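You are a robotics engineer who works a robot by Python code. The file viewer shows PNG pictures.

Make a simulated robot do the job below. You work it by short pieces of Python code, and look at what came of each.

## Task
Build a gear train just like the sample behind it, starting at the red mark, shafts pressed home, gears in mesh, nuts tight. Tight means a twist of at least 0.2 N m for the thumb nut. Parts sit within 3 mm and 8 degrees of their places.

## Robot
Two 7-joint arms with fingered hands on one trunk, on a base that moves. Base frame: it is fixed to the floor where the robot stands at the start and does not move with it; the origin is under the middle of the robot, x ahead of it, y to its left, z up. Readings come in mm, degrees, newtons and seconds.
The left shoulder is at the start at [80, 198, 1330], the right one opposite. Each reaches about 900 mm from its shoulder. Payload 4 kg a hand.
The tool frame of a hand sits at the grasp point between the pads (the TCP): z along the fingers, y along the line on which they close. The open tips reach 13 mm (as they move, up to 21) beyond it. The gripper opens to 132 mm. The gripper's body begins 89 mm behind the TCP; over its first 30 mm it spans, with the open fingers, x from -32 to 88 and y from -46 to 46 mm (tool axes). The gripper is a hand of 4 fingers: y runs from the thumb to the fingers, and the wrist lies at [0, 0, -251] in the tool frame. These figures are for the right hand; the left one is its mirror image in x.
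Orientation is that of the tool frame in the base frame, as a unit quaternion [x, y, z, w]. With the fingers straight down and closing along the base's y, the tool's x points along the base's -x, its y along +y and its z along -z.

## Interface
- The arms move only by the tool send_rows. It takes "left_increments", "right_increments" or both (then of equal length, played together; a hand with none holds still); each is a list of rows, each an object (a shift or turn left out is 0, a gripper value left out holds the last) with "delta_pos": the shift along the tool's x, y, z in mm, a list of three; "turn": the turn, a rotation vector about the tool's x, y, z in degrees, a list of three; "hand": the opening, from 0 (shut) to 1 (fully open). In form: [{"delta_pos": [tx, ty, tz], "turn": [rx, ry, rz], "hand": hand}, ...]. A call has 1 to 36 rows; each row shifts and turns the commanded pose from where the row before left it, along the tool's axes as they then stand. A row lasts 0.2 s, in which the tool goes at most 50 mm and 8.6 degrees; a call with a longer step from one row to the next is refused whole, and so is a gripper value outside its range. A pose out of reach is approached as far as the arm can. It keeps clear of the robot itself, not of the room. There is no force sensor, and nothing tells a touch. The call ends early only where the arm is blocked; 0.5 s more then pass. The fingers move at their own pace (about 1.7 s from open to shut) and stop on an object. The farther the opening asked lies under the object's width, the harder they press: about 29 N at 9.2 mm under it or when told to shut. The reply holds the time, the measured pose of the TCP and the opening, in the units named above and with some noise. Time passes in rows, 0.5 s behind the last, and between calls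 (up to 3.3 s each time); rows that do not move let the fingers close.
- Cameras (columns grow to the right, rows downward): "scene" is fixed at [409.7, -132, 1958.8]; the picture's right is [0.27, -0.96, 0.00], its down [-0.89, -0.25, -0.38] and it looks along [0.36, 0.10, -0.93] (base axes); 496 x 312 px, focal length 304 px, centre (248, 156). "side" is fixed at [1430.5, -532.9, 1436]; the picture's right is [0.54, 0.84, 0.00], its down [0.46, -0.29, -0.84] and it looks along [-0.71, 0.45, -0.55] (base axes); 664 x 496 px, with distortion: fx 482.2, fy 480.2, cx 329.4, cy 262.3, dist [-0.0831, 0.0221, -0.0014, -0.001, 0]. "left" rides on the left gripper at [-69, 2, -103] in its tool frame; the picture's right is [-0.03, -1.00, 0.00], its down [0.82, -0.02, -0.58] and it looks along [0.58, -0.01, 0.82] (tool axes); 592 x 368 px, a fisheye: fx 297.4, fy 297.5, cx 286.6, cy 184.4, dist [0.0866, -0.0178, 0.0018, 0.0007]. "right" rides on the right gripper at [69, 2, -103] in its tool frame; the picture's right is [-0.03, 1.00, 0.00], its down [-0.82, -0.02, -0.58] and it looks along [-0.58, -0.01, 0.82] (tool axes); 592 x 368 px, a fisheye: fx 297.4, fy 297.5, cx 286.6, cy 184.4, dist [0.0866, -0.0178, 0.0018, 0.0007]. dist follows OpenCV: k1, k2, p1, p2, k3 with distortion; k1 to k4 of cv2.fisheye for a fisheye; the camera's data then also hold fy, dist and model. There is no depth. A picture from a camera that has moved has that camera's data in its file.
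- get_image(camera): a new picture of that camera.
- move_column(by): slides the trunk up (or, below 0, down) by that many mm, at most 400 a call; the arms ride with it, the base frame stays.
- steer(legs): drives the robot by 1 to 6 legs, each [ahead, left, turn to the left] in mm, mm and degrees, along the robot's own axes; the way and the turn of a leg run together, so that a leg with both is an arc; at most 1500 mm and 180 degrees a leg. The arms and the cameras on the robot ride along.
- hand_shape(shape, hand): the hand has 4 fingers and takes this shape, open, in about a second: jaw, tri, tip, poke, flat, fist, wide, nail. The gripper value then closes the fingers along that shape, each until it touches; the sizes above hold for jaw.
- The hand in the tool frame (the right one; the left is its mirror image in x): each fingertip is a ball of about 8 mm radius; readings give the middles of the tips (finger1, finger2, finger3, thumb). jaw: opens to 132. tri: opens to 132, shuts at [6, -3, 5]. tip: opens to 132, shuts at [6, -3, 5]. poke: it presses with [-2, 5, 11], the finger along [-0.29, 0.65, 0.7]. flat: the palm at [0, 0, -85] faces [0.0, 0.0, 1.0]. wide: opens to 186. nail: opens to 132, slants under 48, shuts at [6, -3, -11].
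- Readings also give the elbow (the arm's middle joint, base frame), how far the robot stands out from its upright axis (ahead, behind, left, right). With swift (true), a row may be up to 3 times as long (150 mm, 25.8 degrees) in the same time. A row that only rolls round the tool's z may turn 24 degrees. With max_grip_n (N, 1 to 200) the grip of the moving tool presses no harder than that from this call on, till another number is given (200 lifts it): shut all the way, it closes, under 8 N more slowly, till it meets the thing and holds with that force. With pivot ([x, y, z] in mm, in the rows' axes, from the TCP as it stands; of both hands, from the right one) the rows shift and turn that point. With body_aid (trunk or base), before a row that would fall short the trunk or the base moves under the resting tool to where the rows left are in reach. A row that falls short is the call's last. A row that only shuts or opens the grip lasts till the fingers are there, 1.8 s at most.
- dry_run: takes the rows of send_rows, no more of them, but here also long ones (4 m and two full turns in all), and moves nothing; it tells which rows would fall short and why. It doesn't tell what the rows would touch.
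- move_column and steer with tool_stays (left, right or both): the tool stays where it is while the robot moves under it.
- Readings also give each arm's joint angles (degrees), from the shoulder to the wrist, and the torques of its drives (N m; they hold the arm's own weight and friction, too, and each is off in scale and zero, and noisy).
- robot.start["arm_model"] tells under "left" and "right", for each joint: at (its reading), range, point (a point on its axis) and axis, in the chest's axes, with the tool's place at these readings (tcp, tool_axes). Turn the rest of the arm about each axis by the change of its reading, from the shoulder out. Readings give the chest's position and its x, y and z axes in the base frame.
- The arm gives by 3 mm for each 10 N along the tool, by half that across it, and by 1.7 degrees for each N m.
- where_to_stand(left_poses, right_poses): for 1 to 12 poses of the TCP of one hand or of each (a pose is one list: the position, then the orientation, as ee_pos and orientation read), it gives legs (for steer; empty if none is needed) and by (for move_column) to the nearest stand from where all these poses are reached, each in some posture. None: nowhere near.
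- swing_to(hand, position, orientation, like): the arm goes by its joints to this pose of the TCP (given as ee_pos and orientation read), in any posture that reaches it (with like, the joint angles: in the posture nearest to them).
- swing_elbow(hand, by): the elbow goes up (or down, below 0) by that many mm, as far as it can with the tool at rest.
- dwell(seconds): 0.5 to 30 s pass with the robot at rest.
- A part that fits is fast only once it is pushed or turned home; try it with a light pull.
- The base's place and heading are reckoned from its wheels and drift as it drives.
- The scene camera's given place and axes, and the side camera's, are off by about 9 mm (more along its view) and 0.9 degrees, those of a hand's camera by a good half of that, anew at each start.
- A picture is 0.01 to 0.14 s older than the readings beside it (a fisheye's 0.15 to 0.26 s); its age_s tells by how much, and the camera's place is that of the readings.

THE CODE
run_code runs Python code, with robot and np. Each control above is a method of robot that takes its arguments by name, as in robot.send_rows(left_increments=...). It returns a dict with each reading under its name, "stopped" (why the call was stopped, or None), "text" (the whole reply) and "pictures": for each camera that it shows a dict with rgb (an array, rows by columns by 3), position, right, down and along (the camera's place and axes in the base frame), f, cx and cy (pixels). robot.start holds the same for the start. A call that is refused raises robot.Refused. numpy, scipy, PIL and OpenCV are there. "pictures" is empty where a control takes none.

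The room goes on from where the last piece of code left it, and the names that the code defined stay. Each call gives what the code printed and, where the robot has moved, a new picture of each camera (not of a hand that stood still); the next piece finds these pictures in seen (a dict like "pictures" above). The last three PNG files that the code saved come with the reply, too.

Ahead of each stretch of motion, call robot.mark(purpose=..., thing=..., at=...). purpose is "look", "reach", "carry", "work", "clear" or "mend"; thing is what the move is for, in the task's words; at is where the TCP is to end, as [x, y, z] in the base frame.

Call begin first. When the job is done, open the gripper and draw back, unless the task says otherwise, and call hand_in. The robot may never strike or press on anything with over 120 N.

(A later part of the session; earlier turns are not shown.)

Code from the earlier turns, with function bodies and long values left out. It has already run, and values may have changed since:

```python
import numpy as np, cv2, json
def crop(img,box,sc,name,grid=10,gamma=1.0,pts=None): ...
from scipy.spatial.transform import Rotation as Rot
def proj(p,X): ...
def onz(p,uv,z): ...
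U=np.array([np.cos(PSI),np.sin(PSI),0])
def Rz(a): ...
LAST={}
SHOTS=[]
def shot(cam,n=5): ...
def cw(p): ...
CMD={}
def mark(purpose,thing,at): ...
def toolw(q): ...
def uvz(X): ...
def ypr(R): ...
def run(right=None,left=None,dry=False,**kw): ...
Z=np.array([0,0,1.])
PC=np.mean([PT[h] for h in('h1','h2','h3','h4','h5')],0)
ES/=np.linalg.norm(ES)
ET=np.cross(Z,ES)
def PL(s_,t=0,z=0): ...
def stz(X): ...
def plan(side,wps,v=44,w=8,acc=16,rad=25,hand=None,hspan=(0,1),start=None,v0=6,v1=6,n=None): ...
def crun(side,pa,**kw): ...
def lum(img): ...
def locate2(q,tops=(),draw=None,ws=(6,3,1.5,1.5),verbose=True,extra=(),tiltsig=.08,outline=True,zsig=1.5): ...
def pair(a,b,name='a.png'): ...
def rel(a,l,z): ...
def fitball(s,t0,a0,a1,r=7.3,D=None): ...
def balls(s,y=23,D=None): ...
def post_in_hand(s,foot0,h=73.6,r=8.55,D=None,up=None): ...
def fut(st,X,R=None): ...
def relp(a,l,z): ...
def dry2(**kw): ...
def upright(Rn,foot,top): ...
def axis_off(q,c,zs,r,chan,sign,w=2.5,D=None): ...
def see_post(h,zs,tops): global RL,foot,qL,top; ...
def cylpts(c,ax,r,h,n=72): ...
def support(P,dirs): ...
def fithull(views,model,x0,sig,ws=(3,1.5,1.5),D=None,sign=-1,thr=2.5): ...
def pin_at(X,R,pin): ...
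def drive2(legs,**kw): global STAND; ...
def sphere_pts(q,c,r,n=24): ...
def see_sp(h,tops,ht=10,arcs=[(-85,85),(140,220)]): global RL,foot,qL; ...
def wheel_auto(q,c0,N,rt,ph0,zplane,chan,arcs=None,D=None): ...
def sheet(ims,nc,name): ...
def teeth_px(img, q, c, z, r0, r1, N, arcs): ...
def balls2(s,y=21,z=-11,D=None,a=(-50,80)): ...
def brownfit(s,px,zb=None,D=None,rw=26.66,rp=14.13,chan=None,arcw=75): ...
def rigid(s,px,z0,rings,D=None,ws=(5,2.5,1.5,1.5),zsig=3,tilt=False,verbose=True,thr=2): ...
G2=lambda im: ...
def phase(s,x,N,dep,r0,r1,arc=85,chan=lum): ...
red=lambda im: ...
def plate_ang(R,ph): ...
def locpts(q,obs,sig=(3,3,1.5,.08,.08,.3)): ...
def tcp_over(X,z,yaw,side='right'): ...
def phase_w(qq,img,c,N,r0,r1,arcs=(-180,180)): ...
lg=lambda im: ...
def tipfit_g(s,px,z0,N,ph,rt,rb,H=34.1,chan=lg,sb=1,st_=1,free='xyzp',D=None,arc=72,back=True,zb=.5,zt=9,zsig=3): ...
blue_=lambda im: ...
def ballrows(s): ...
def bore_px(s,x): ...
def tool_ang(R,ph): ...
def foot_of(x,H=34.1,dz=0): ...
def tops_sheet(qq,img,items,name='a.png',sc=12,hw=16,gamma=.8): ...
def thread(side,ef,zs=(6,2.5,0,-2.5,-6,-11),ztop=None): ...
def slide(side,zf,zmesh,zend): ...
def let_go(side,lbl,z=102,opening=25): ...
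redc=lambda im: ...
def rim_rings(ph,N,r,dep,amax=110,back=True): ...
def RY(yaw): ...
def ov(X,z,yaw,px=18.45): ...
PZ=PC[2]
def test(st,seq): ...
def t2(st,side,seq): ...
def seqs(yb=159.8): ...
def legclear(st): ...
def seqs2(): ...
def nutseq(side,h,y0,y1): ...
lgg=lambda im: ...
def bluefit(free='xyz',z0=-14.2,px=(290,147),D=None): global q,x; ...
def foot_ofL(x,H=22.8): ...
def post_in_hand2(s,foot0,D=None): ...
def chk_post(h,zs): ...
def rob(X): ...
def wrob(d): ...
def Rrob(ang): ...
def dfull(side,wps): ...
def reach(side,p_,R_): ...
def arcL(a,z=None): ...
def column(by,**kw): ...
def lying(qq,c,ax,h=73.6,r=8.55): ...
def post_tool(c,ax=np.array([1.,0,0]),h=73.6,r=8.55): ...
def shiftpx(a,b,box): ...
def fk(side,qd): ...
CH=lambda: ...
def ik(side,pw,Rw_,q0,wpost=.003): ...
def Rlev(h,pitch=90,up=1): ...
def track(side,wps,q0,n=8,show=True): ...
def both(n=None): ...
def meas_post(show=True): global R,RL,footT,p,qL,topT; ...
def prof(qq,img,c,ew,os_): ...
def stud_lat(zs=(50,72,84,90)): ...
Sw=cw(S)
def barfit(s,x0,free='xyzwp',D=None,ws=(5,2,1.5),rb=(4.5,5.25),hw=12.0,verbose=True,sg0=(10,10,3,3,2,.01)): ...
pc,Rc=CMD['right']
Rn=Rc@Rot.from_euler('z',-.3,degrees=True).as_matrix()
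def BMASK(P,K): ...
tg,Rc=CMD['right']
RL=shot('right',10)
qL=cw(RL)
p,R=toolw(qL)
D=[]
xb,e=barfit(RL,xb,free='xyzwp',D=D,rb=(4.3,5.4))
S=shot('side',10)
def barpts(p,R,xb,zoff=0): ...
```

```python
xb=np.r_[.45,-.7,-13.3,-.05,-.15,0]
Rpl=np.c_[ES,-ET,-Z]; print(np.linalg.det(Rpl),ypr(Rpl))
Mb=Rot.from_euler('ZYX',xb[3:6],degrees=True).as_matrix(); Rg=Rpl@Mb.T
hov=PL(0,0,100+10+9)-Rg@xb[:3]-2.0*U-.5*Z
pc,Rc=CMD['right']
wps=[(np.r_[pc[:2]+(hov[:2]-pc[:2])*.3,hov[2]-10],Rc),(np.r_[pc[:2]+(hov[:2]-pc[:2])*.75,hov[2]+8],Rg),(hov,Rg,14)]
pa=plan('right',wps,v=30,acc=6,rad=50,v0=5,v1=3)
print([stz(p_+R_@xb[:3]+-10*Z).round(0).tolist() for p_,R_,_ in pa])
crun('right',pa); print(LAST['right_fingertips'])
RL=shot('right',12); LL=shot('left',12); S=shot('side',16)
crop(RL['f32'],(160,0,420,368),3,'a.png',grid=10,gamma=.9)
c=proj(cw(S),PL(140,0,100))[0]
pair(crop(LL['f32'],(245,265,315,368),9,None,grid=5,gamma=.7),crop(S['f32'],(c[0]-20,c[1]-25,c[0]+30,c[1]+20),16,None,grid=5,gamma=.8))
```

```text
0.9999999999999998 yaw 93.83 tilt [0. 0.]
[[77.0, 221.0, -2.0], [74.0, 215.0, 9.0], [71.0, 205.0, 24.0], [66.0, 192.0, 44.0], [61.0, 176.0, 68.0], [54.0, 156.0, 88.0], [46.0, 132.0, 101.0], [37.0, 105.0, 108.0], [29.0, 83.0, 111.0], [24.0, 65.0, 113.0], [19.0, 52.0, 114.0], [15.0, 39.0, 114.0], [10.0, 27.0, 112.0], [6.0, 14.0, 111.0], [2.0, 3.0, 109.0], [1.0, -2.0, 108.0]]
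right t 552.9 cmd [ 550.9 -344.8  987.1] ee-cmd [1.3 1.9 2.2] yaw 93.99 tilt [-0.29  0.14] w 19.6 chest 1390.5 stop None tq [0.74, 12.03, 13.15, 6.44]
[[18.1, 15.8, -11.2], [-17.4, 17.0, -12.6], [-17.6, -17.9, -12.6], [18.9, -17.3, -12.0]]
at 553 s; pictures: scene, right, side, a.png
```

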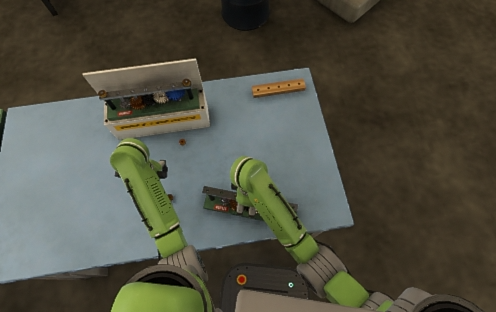

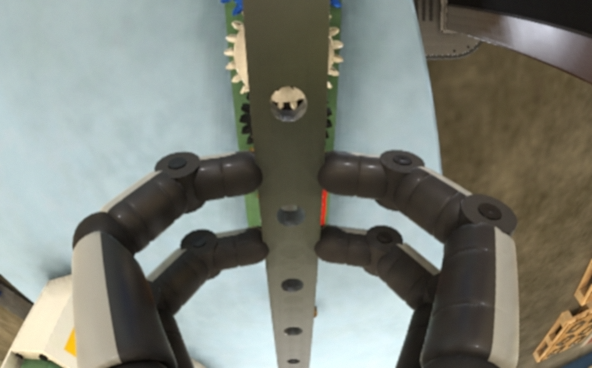

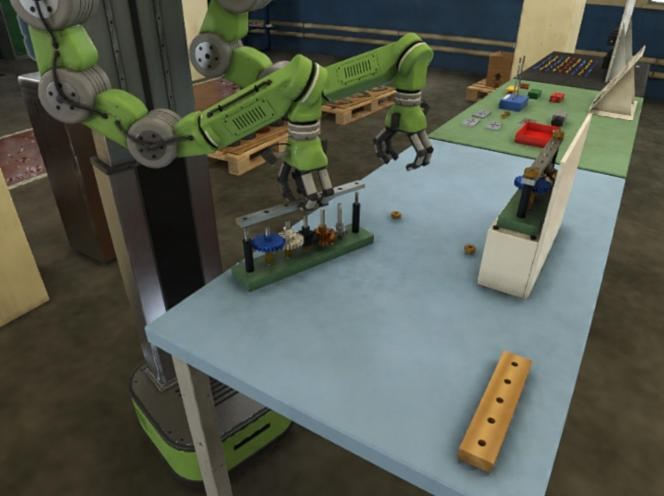

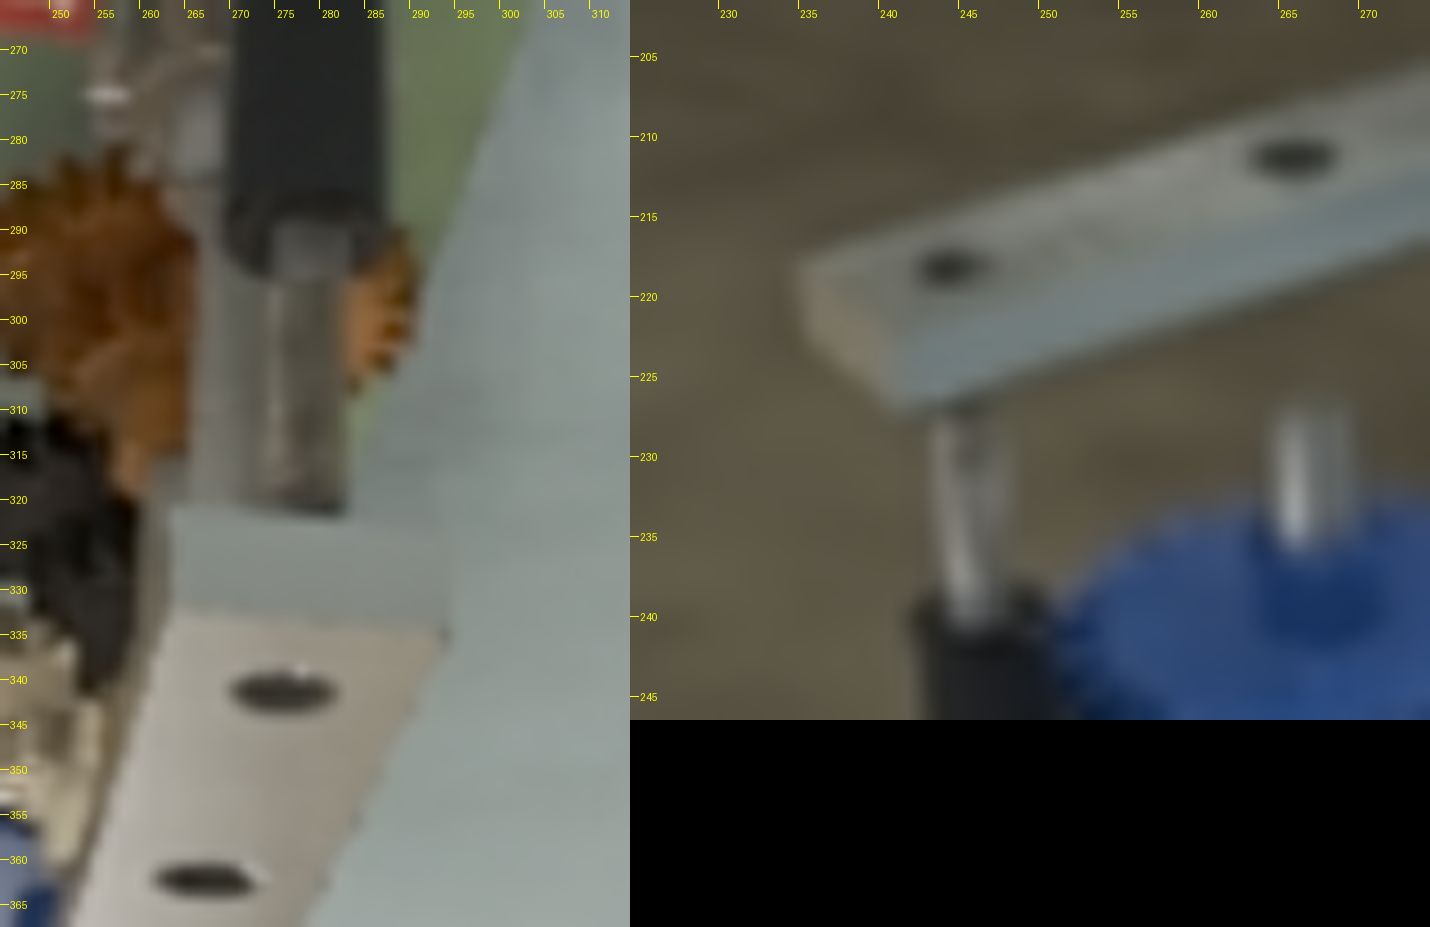

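```python
def blob(img,c,rx,ry):
    x0,y0=int(round(c[0])),int(round(c[1])); 
    for it in range(3):
        yy,xx=np.mgrid[y0-ry-2:y0+ry+3,x0-rx-2:x0+rx+3]; yy=np.clip(yy,0,img.shape[0]-1); v=img[yy,xx]; d=((xx-c[0])/rx)**2+((yy-c[1])/ry)**2
        bg=np.median(v[(d>.75)&(d<1.3)]); lo=v[d<1].min(); w=np.clip((bg-v)/(bg-lo)-.25,0,.5)*(d<1); c=np.array([(w*xx).sum(),(w*yy).sum()])/w.sum()
    return c
def bar_meas(zg=119,show=True):
    global RL,LL,S,qR,qLf,xb,Sw
    D=[]; qR=locate2(cw(RL),draw=D,verbose=show); p,R=toolw(qR)
    xb_,e=barfit(RL,xb,free='yw',rb=(4.3,5.4),verbose=show); M=Rot.from_euler('ZYX',xb_[3:6],degrees=True).as_matrix()
    for a in(-140,0,140): print('right cam: hole',a,(stz(p+R@(xb_[:3]+M@[a,0,0]))-[a,0,0]).round(2))
    zL=stz(p+R@(xb_[:3]+M@[-140,0,0]))[2]; zR=stz(p+R@(xb_[:3]+M@[140,0,0]))[2]
    D2=[]; qLf=locate2(cw(LL),draw=D2,verbose=show)
    a,w,e=axis_off(qLf,PL(-140),PC[2]+np.array([8,15,22,30,50,58,66]),8.55,lum(LL['f32']),1,D=D2); print('left cam: post',a.round(2),w.round(2),e.round(2))
    for s_ in(-140,-92.5):
        c=proj(qLf,PL(s_,0,zL))[0]
        if c[1]<364:
            c=blob(lum(LL['f32']),c,9,4); X=np.ravel(onz(qLf,c[None],PZ+zL)); print('left cam: hole',s_,c.round(1),(stz(X)-[s_,0,0]).round(2),'across',round((stz(X)-[s_,0,0])[:2]@e,2)); D2.append(c)
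    Sw=cw(S); D3=[]
    for s_ in(140,-140):
        a,w,e=axis_off(Sw,PL(s_),PC[2]+np.array([30,38,46,54,62,68]) if s_<0 else PC[2]+np.array([12,20,28,36,64,68]),8.3,lum(S['f32']),1,D=D3); print('side: post',s_,a.round(2),e.round(2))
    for s_ in(140,92.5,45,-92.5,-140):
        z=zL+(zR-zL)*(s_+140)/280; c0=proj(Sw,PL(s_,0,z))[0]; c=blob(lum(S['f32']),c0,4,2); D3.append(c)
        d=PL(s_)-Sw['position']; d[2]=0; d/=np.linalg.norm(d); ew=np.cross(d,Z); ew*=np.sign(ew@Sw['right']); J=np.c_[proj(Sw,PL(s_,0,z)+ew)[0]-c0,proj(Sw,PL(s_,0,z+1))[0]-c0]
        print('side: hole',s_,c.round(1),'across, up',np.linalg.solve(J,c-c0).round(2),np.round([ew@ES,ew@ET],2))
    if show:
        crop(RL['f32'],(200,0,380,260),4,'b.png',grid=10,gamma=.9,pts=D)
        pair(crop(LL['f32'],(230,190,330,368),5,None,grid=10,gamma=.7,pts=D2),crop(S['f32'],(230,170,380,275),8,None,grid=10,gamma=.8,pts=D3))
bar_meas()
```

```text
locate n [69, 17] med [0.1, 0.14] shift [-0.01  0.05 -0.05] [0.19 0.   0.14] bias [ 0.52 -0.16] sig [0.31 3.99 1.15]
bar [  0.45  -0.63 -13.3   -0.    -0.15  -0.    11.88   4.21   5.26] n [45, 48, 0, 21, 30, 30, 25, 18] med [0.11, 0.09, None, 0.16, 0.16, 0.18, 0.69, 1.18]
right cam: hole -140 [ -0.25  -2.3  121.4 ]
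right cam: hole 0 [ -0.25  -1.48 120.77]
right cam: hole 140 [ -0.25  -0.66 120.13]
locate n [45, 48] med [0.13, 0.1] shift [-4.36 -3.04  3.52] [-0.02 -0.01  0.1 ] bias [0.66 0.27] sig [0.42 1.31 1.14]
left cam: post [-0.36 -0.36 -0.35 -0.24 -0.08 -0.45 -0.29] [8.74 8.62 8.57 8.39 8.17 8.63 8.47] [-0.17  0.99]
left cam: hole -140 [276.1 341.6] [  1.3   -1.81 121.4 ] across -2.0
left cam: hole -92.5 [267.4 362.4] [  2.68  -1.77 121.4 ] across -2.2
side: post 140 [ 0.54  0.57  0.67  0.55  0.18 -0.73] [-0.9   0.44]
side: post -140 [0.4  0.29 0.22 0.18 0.16 0.37] [-0.76  0.65]
side: hole 140 [244.5 218.4] across, up [0.44 0.24] [-0.9   0.44]
side: hole 92.5 [266.  211.3] across, up [0.78 0.83] [-0.88  0.48]
side: hole 45 [286.2 204.2] across, up [0.31 2.55] [-0.85  0.52]
side: hole -92.5 [339.5 188.5] across, up [-0.61  0.16] [-0.78  0.62]
side: hole -140 [356.2 182.9] across, up [-1.2   0.92] [-0.76  0.65]
at 553 s; pictures: b.png, a.png
```

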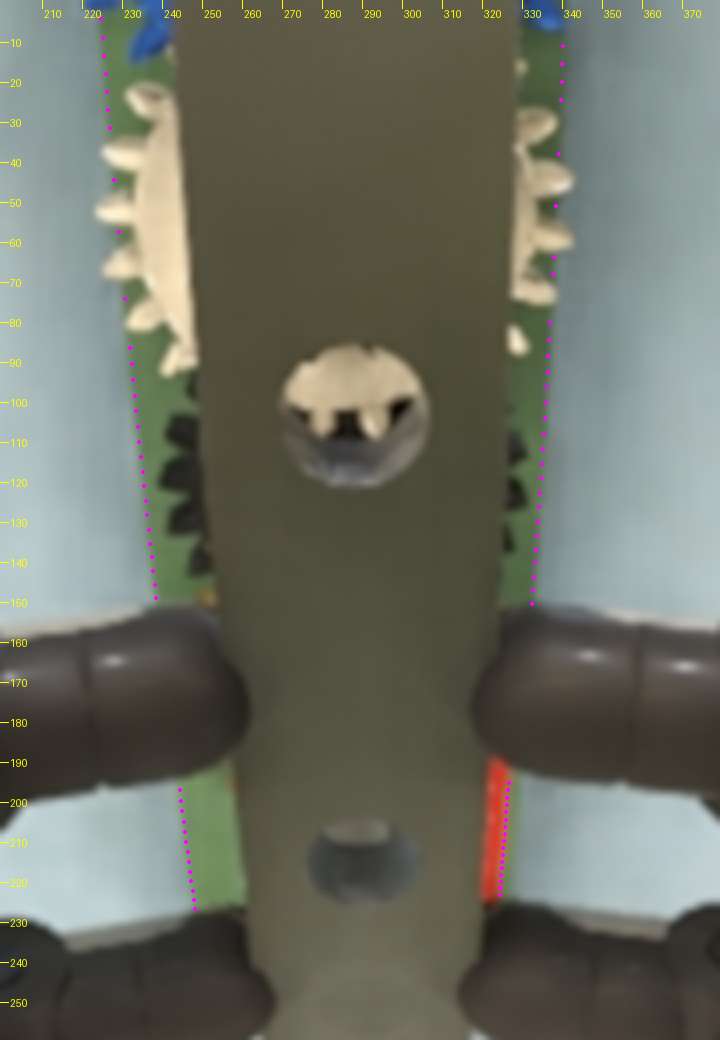

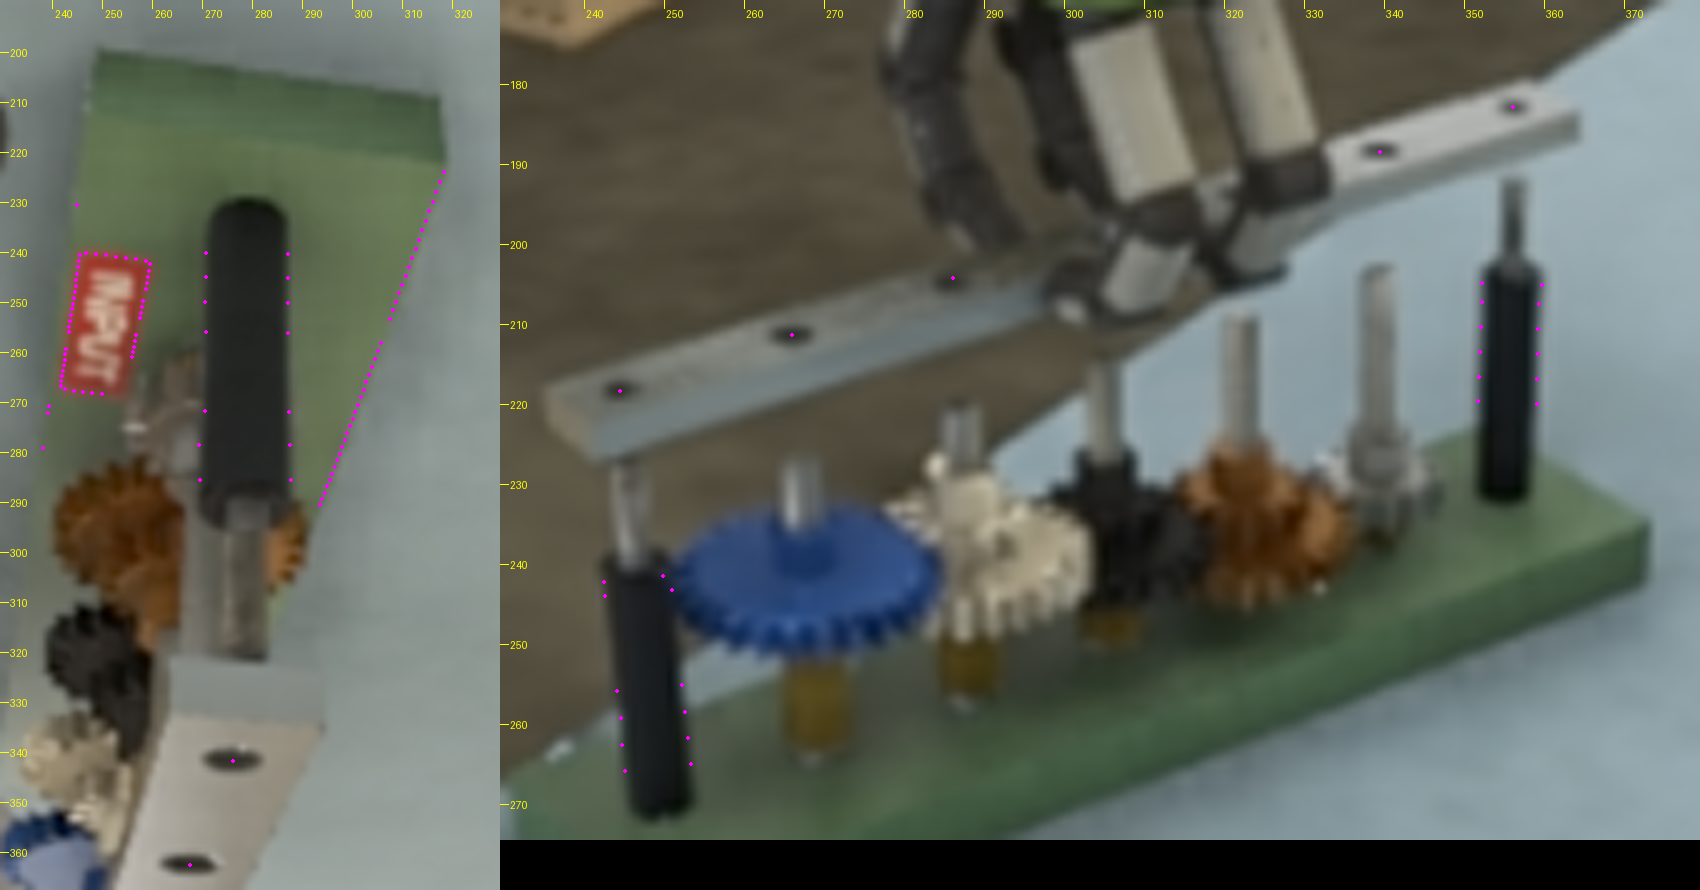

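```python
pc,Rc=CMD['right']
Rn=Rot.from_rotvec(-np.radians(.2)*ET).as_matrix()@Rz(-.33)@Rc
print('pitch check',(Rn@[140,0,0])[2]-(Rc@[140,0,0])[2])
d=1.0*ET-.2*ES
run(right=[(pc+d*.7-2.5*Z,Rn,None),(pc+d-5*Z,Rn,None),(pc+d-6.5*Z,Rn,None)])
RL=shot('right',12); LL=shot('left',12); S=shot('side',16)
bar_meas()
```

```text
pitch check 0.48867654255501086
right t 553.8 cmd [ 551.9 -345.   980.6] ee-cmd [2.2 1.4 1.7] yaw 93.51 tilt [-0.57 -0.45] w 19.5 chest 1393.5 stop None tq [0.8, 12.78, 13.05, 6.86]
locate n [69, 15] med [0.13, 0.16] shift [-3.29 -1.98  0.73] [ 0.14 -0.    0.18] bias [ 0.56 -0.2 ] sig [0.18 1.52 1.25]
bar [  0.45  -0.48 -13.3   -0.67  -0.15   0.    11.88   5.22   5.43] n [43, 47, 0, 20, 30, 30, 30, 15] med [0.23, 0.12, None, 0.34, 0.6, 0.13, 0.29, 0.62]
right cam: hole -140 [ -3.33  -2.89 114.69]
right cam: hole 0 [ -3.34  -1.54 115.57]
right cam: hole 140 [ -3.35  -0.19 116.45]
locate n [43, 48] med [0.12, 0.12] shift [-2.12 -2.39  1.37] [-0.03  0.   -0.02] bias [0.08 0.2 ] sig [0.43 1.11 0.99]
left cam: post [-0.59 -0.5  -0.54 -0.45 -0.43 -0.81 -0.63] [8.65 8.47 8.44 8.27 8.06 8.41 8.35] [-0.17  0.99]
left cam: hole -140 [275.3 332.3] [ -4.06  -3.52 114.69] across -2.79
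left cam: hole -92.5 [267.3 355. ] [ -2.1   -2.94 114.69] across -2.55
side: post 140 [ 0.54  0.54  0.62  0.47 -0.11 -0.68] [-0.9   0.44]
side: post -140 [0.41 0.28 0.21 0.19 0.17 0.35] [-0.76  0.65]
side: hole 140 [245.3 219.9] across, up [1.57 0.48] [-0.9   0.44]
side: hole 92.5 [266.5 213.4] across, up [1.29 0.35] [-0.88  0.48]
side: hole 45 [286.1 207.4] across, up [-0.17  0.06] [-0.85  0.52]
side: hole -92.5 [339.8 191.4] across, up [ 0.03 -0.65] [-0.78  0.62]
side: hole -140 [356.3 186.5] across, up [-0.52 -0.98] [-0.76  0.65]
at 554 s; pictures: scene, right, side, b.png, a.png
```

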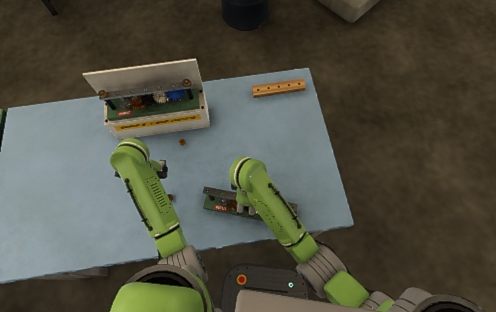

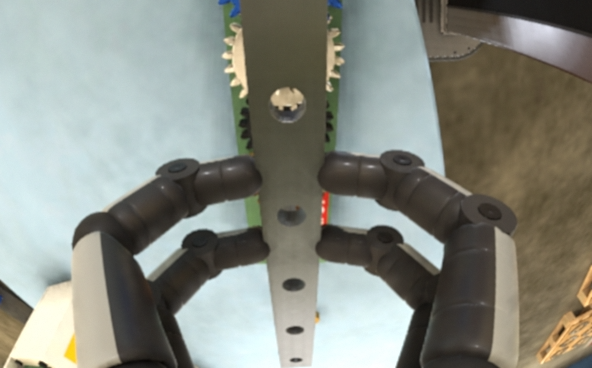

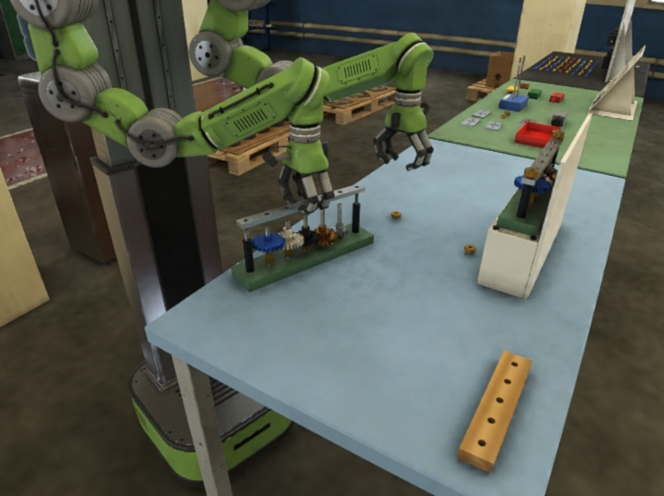

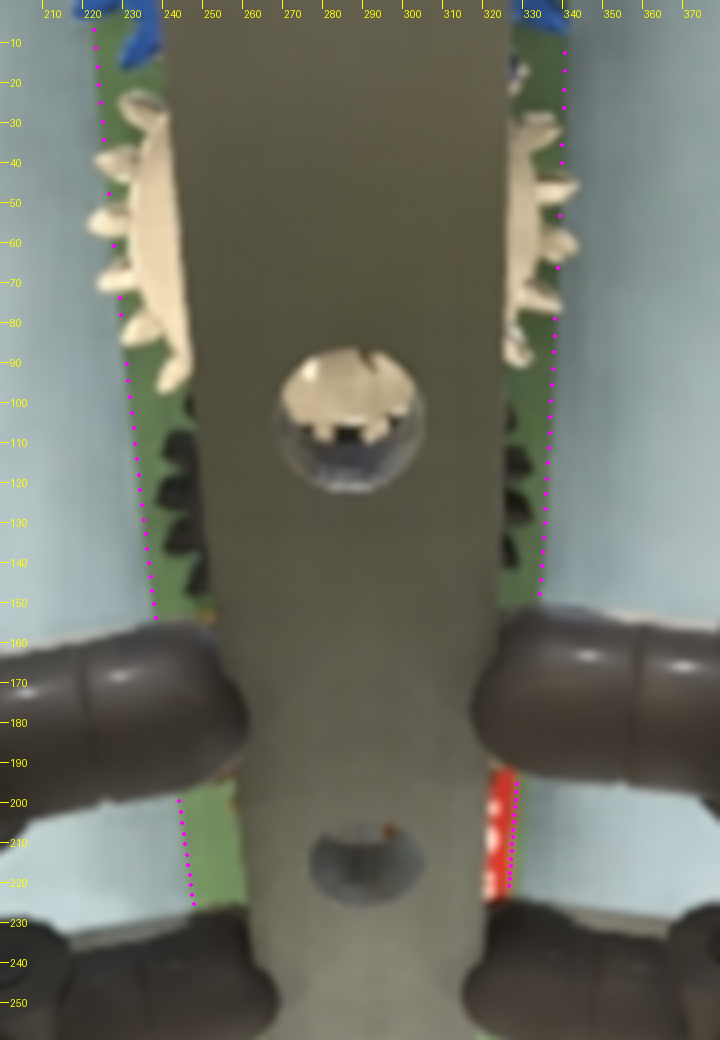

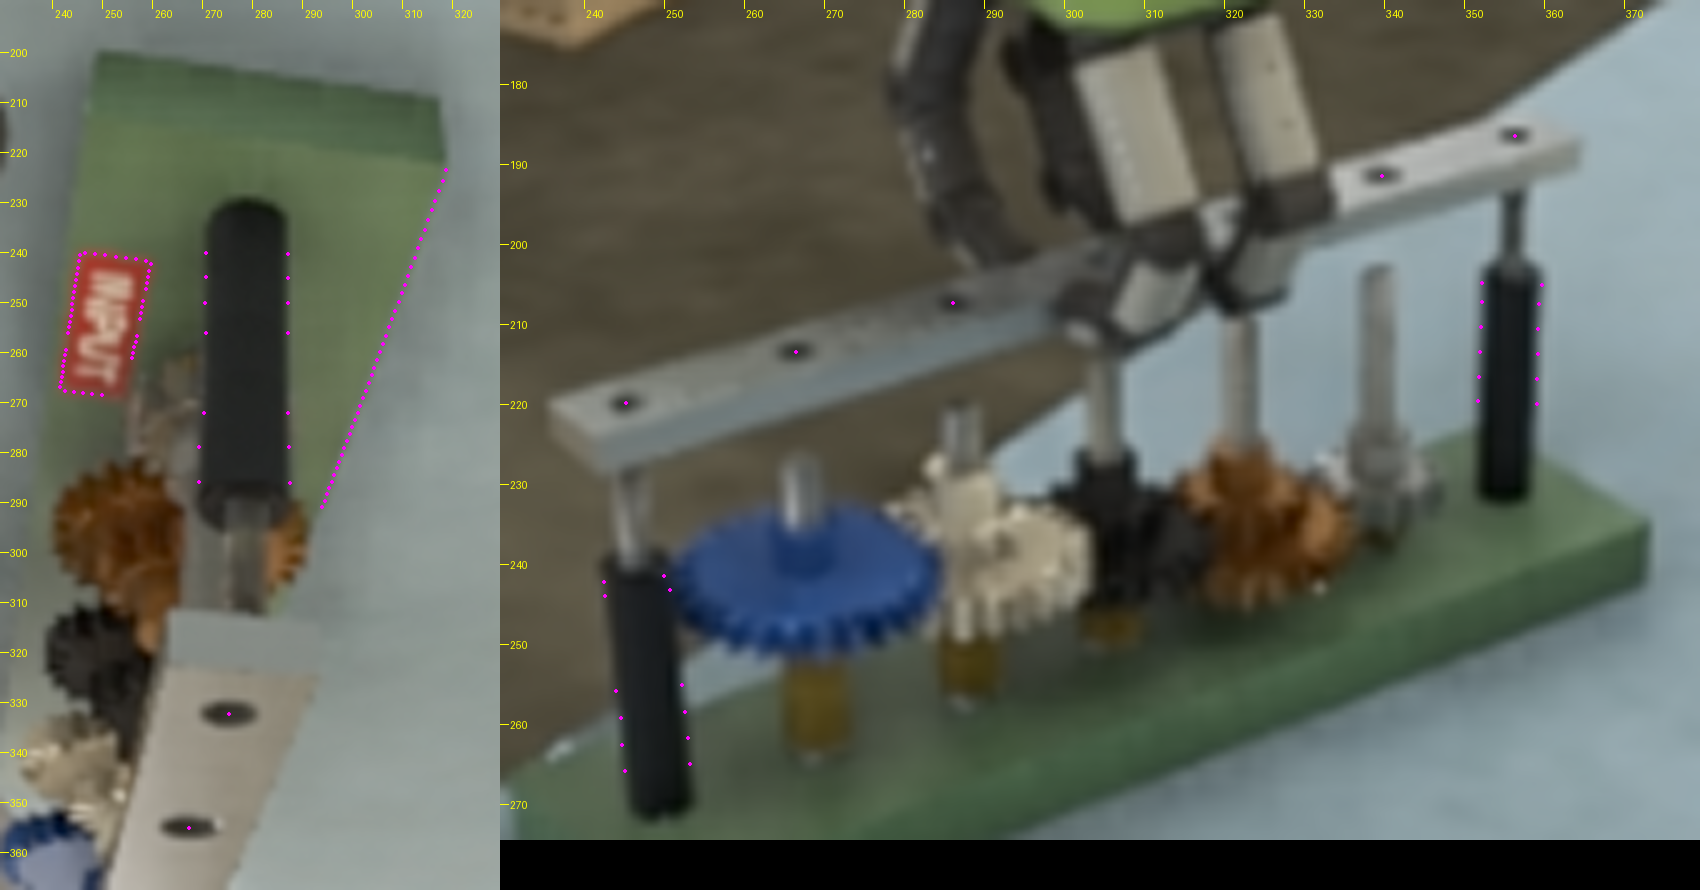

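```python
print(LAST['right_fingertips'],LAST['right_joint torques'])
D=[]; xb2,e=barfit(RL,np.r_[.45,-.5,-13.3,-.67,-.15,0],free='xyzwp',D=D,rb=(4.3,5.4))
Rold=[s_ for s_ in SHOTS if s_['cam']=='right'][-2]
pair(crop(Rold['f32'],(150,70,430,368),3,None,grid=10,gamma=.8),crop(RL['f32'],(150,70,430,368),3,None,grid=10,gamma=.8,pts=D))
```

```text
[[18.1, 15.8, -11.2], [-17.7, 17.2, -11.4], [-18.3, -17.1, -11.6], [17.8, -17.9, -10.9]] [0.8, 12.78, 13.05, 6.86, -0.08, 0.04, 0.02]
bar [  0.67  -0.46 -13.71  -0.65   0.32   0.    11.86   4.18   5.4 ] n [43, 48, 0, 30, 30, 30, 30, 15] med [0.13, 0.1, None, 0.1, 0.16, 0.11, 0.18, 0.8]
at 554 s; pictures: a.png
```

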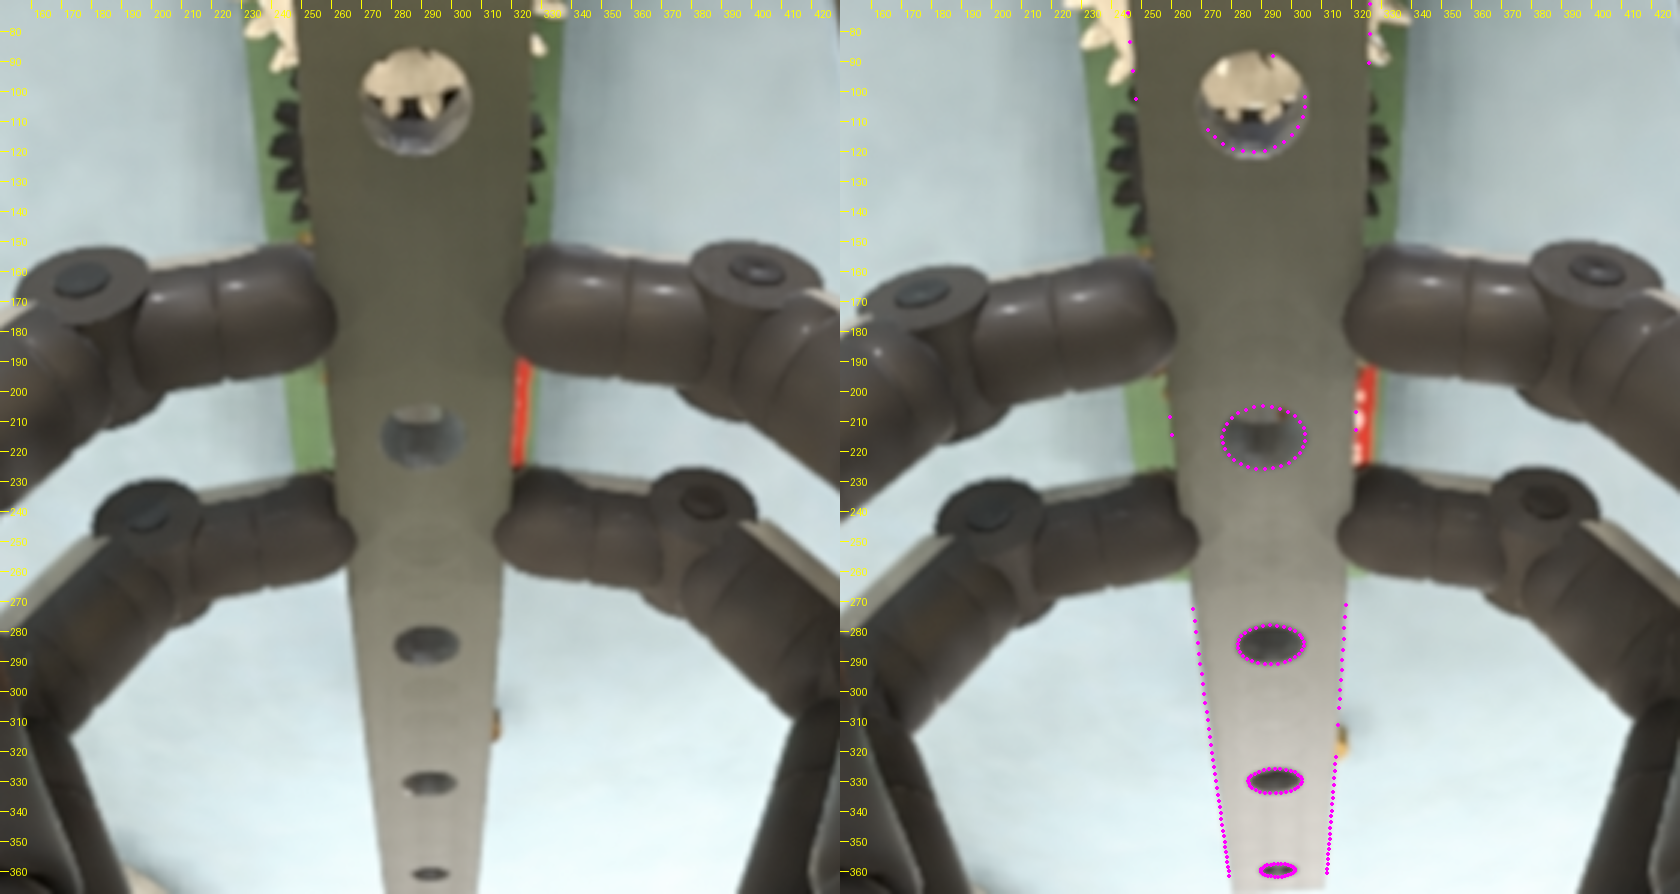

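```python
pc,Rc=CMD['right']; d=1.15*ET+.9*ES
run(right=[(pc+d*.6,Rc,None),(pc+d,Rc,None),(pc+d,Rc,None)],max_grip_n=13); print(LAST['right_fingertips'])
Rold=RL; RL=shot('right',12); LL=shot('left',12); S=shot('side',16)
D=[]; xb,e=barfit(RL,xb2,free='xyzwp',D=D,rb=(4.2,5.4)); xb=xb[:6]
bar_meas(show=False)
pair(crop(Rold['f32'],(150,70,430,368),3,None,grid=10,gamma=.8),crop(RL['f32'],(150,70,430,368),3,None,grid=10,gamma=.8,pts=D))
```

```text
right t 554.9 cmd [ 552.6 -346.3  980.6] ee-cmd [1.5 1.5 2. ] yaw 93.51 tilt [-0.57 -0.45] w 19.3 chest 1393.5 stop None tq [0.54, 12.45, 13.14, 6.8]
[[18.1, 15.8, -11.2], [-17.7, 17.2, -11.4], [-18.2, -16.1, -10.9], [17.7, -17.7, -12.1]]
bar [  0.96  -0.59 -13.69  -0.56   0.4    0.    11.83   4.16   5.38] n [40, 48, 0, 30, 30, 30, 25, 15] med [0.11, 0.13, None, 0.14, 0.15, 0.15, 0.38, 1.02]
right cam: hole -140 [  0.12  -1.69 113.32]
right cam: hole 0 [ 1.0000e-01 -7.0000e-01  1.1527e+02]
right cam: hole 140 [9.0000e-02 2.8000e-01 1.1723e+02]
left cam: post [-0.76 -0.6  -0.72 -0.55 -0.52 -0.84 -0.78] [8.63 8.37 8.42 8.17 8.13 8.46 8.41] [-0.17  0.99]
left cam: hole -140 [276.7 331.1] [ -3.4   -2.52 113.32] across -1.91
left cam: hole -92.5 [268.5 353.7] [ -2.22  -2.01 113.32] across -1.6
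side: post 140 [0.53 0.5  0.64 0.51 0.13 0.1 ] [-0.9   0.44]
side: post -140 [0.41 0.28 0.21 0.18 0.18 0.38] [-0.76  0.65]
side: hole 140 [244.8 220.7] across, up [ 0.61 -2.01] [-0.9   0.44]
side: hole 92.5 [266.4 214.3] across, up [ 1.13 -1.96] [-0.88  0.48]
side: hole 45 [285.8 207.4] across, up [-0.64  0.15] [-0.85  0.52]
side: hole -92.5 [339.6 192.2] across, up [-0.24 -1.55] [-0.78  0.62]
side: hole -140 [356.2 187.4] across, up [-0.76 -1.89] [-0.76  0.65]
at 555 s; pictures: scene, side, a.png
```

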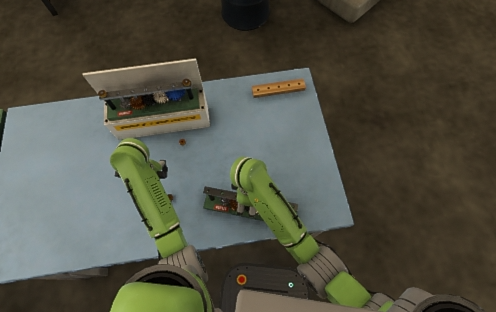

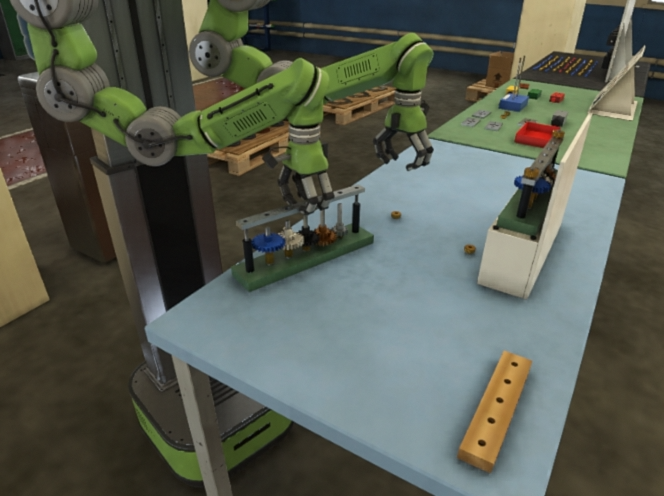

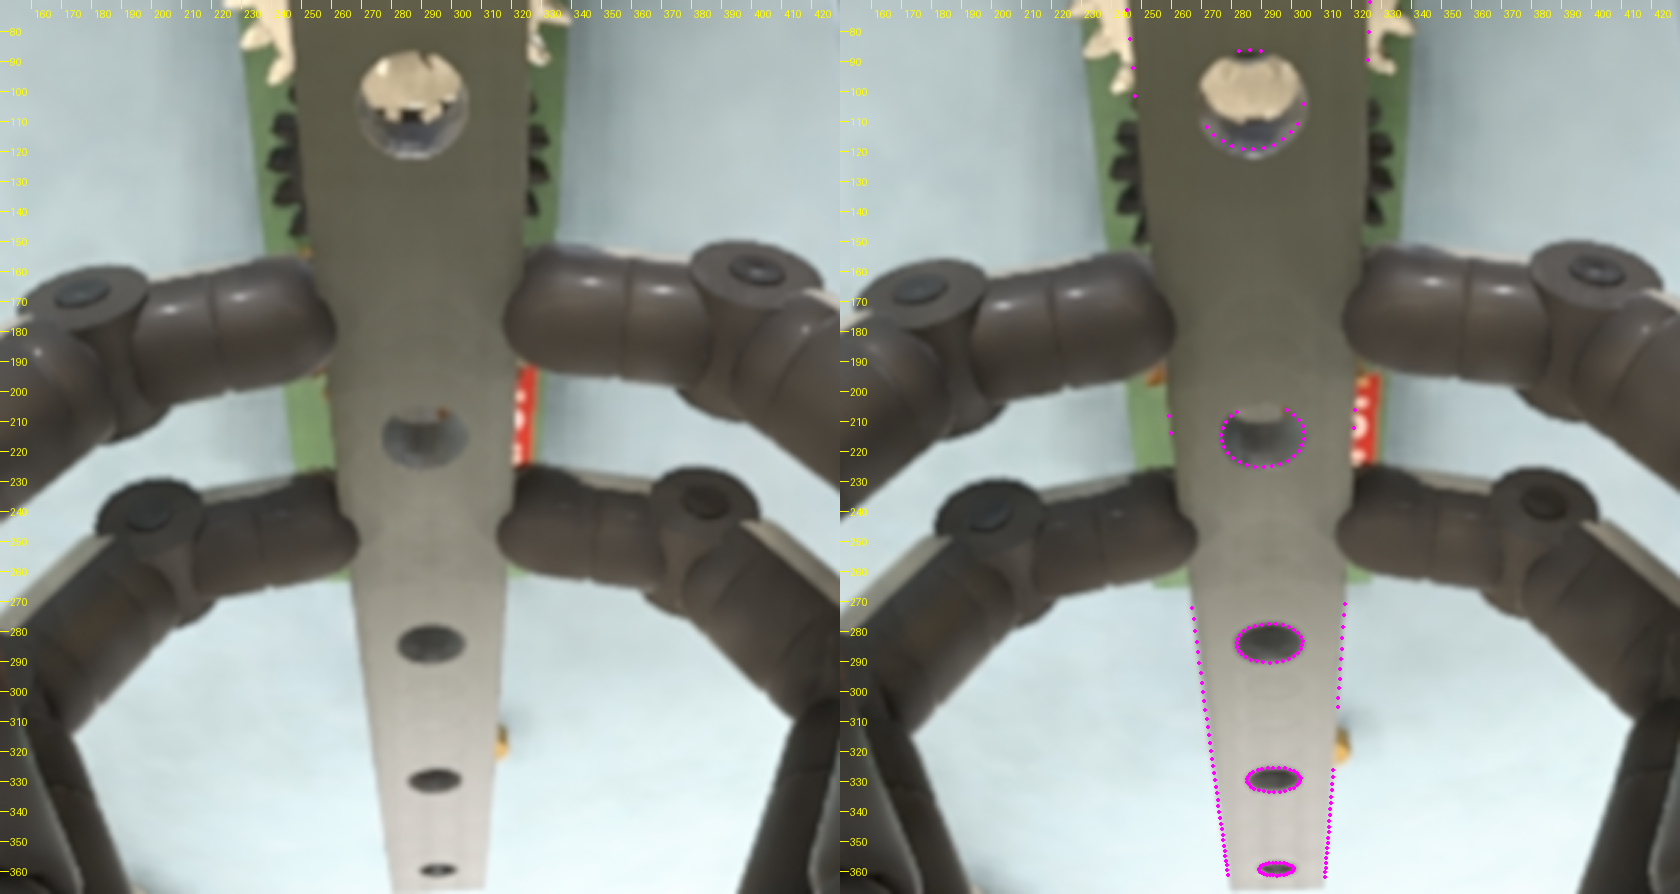

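```python
pc,Rc=CMD['right']; d=.25*ET-.3*ES; Rn=Rz(-.42)@Rc
run(right=[(pc+d,Rn,None),(pc+d,Rn,None)]); print(LAST['right_fingertips'])
Rold=RL; RL=shot('right',12); LL=shot('left',12); S=shot('side',16)
xb,e=barfit(RL,xb,free='xyzwp',rb=(4.2,5.4)); xb=xb[:6]
bar_meas(show=False)
c=proj(cw(S),PL(140,0,100))[0]
pair(crop(LL['f32'],(245,275,315,350),10,None,grid=5,gamma=.7),crop(S['f32'],(c[0]-20,c[1]-25,c[0]+30,c[1]+20),16,None,grid=5,gamma=.8))
```

```text
right t 555.6 cmd [ 552.9 -346.1  980.6] ee-cmd [2.6 0.7 2.2] yaw 92.93 tilt [-0.53 -0.55] w 19.3 chest 1393.5 stop None tq [0.48, 11.84, 13.09, 6.6]
[[18.1, 15.8, -11.2], [-17.7, 17.2, -11.4], [-18.0, -17.3, -11.2], [17.7, -17.7, -12.1]]
bar [  0.66  -0.66 -13.43  -0.73   0.5    0.    11.85   4.23   5.39] n [41, 48, 0, 30, 30, 30, 29, 14] med [0.13, 0.1, None, 0.05, 0.13, 0.08, 0.27, 1.08]
right cam: hole -140 [ -1.48   0.55 111.92]
right cam: hole 0 [ -1.5    0.71 114.18]
right cam: hole 140 [ -1.52   0.86 116.44]
left cam: post [-0.49 -0.33 -0.41 -0.28 -0.26 -0.58 -0.39] [8.73 8.52 8.54 8.32 8.25 8.53 8.48] [-0.17  0.99]
left cam: hole -140 [279.3 330.6] [ -0.73   0.4  111.92] across 0.52
left cam: hole -92.5 [270.5 353.5] [  2.34   0.86 111.92] across 0.45
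side: post 140 [ 0.55  0.54  0.66  0.51  0.1  -0.73] [-0.9   0.44]
side: post -140 [0.41 0.29 0.21 0.19 0.18 0.39] [-0.76  0.65]
side: hole 140 [245.1 220.8] across, up [ 1.18 -1.34] [-0.9   0.44]
side: hole 92.5 [266.7 214.4] across, up [ 1.62 -1.31] [-0.88  0.48]
side: hole 45 [286.4 207.5] across, up [0.54 0.85] [-0.85  0.52]
side: hole -92.5 [340.2 192.5] across, up [ 1.11 -0.87] [-0.78  0.62]
side: hole -140 [357.  187.7] across, up [ 1.1 -1. ] [-0.76  0.65]
at 556 s; pictures: scene, side, a.png
```

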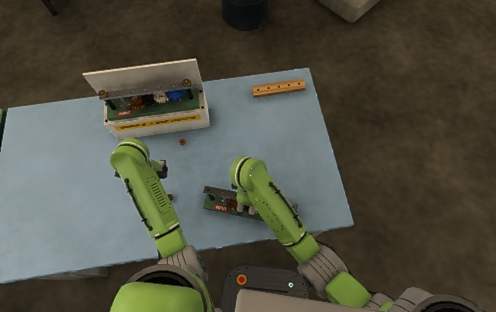

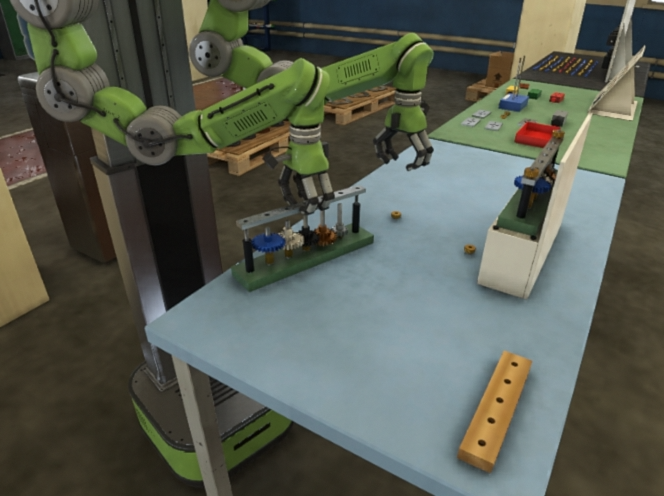

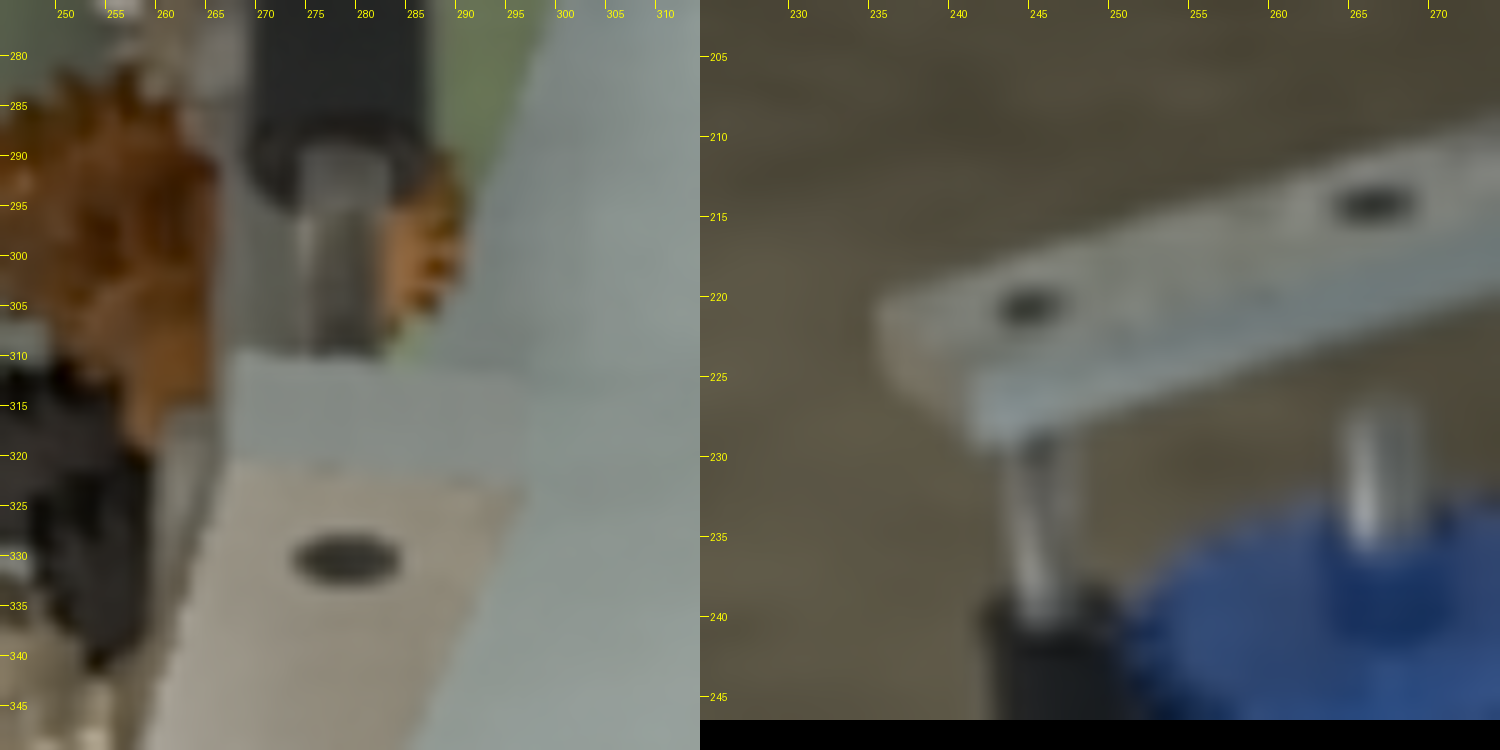

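```python
pc,Rc=CMD['right']; d=-.9*ET+.3*ES
run(right=[(pc+d,Rc,None),(pc+d-.7*Z,Rc,None),(pc+d-2*Z,Rc,None),(pc+d-3.3*Z,Rc,None)]); print(LAST['right_fingertips'])
Rold=RL; RL=shot('right',12); LL=shot('left',12); S=shot('side',16)
xb,e=barfit(RL,xb,free='xyzwp',rb=(4.2,5.4)); xb=xb[:6]
bar_meas(show=False)
pair(crop(LL['f32'],(245,275,315,350),10,None,grid=5,gamma=.7),crop(S['f32'],(c[0]-20,c[1]-25,c[0]+30,c[1]+20),16,None,grid=5,gamma=.8))
```

```text
right t 556.7 cmd [ 552.  -346.   977.3] ee-cmd [2.9 1.1 1. ] yaw 92.94 tilt [-0.68 -0.48] w 19.3 chest 1393.5 stop None tq [0.88, 12.33, 13.23, 6.76]
[[18.1, 15.8, -11.2], [-17.7, 17.2, -11.4], [-18.0, -17.3, -11.2], [17.7, -17.7, -12.1]]
bar [  0.68  -0.64 -13.47  -0.71   0.51   0.    11.83   4.23   5.37] n [40, 48, 0, 30, 30, 30, 29, 16] med [0.11, 0.09, None, 0.07, 0.15, 0.11, 0.35, 1.02]
right cam: hole -140 [ -1.4   -0.94 109.35]
right cam: hole 0 [ -1.42  -0.73 111.58]
right cam: hole 140 [ -1.44  -0.52 113.8 ]
left cam: post [-0.65 -0.62 -0.6  -0.45 -0.48 -0.77 -0.51] [8.71 8.55 8.49 8.21 8.21 8.45 8.34] [-0.17  0.99]
left cam: hole -140 [277.3 327.7] [ -1.95  -1.63 109.35] across -1.28
left cam: hole -92.5 [269.  350.8] [  0.13  -1.18 109.35] across -1.19
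side: post 140 [ 0.54  0.55  0.68  0.46 -0.2  -0.56] [-0.9   0.44]
side: post -140 [0.4  0.28 0.22 0.18 0.18 0.36] [-0.76  0.65]
side: hole 140 [244.9 221.9] across, up [ 0.47 -1.06] [-0.9   0.44]
side: hole 92.5 [266.  215.4] across, up [ 0.17 -0.7 ] [-0.88  0.48]
side: hole 45 [286.2 209.1] across, up [-0.09 -0.08] [-0.85  0.52]
side: hole -92.5 [339.8 193.5] across, up [ 0.2  -0.76] [-0.78  0.62]
side: hole -140 [356.5 188.7] across, up [-0.02 -0.95] [-0.76  0.65]
at 557 s; pictures: scene, right, side, a.png
```

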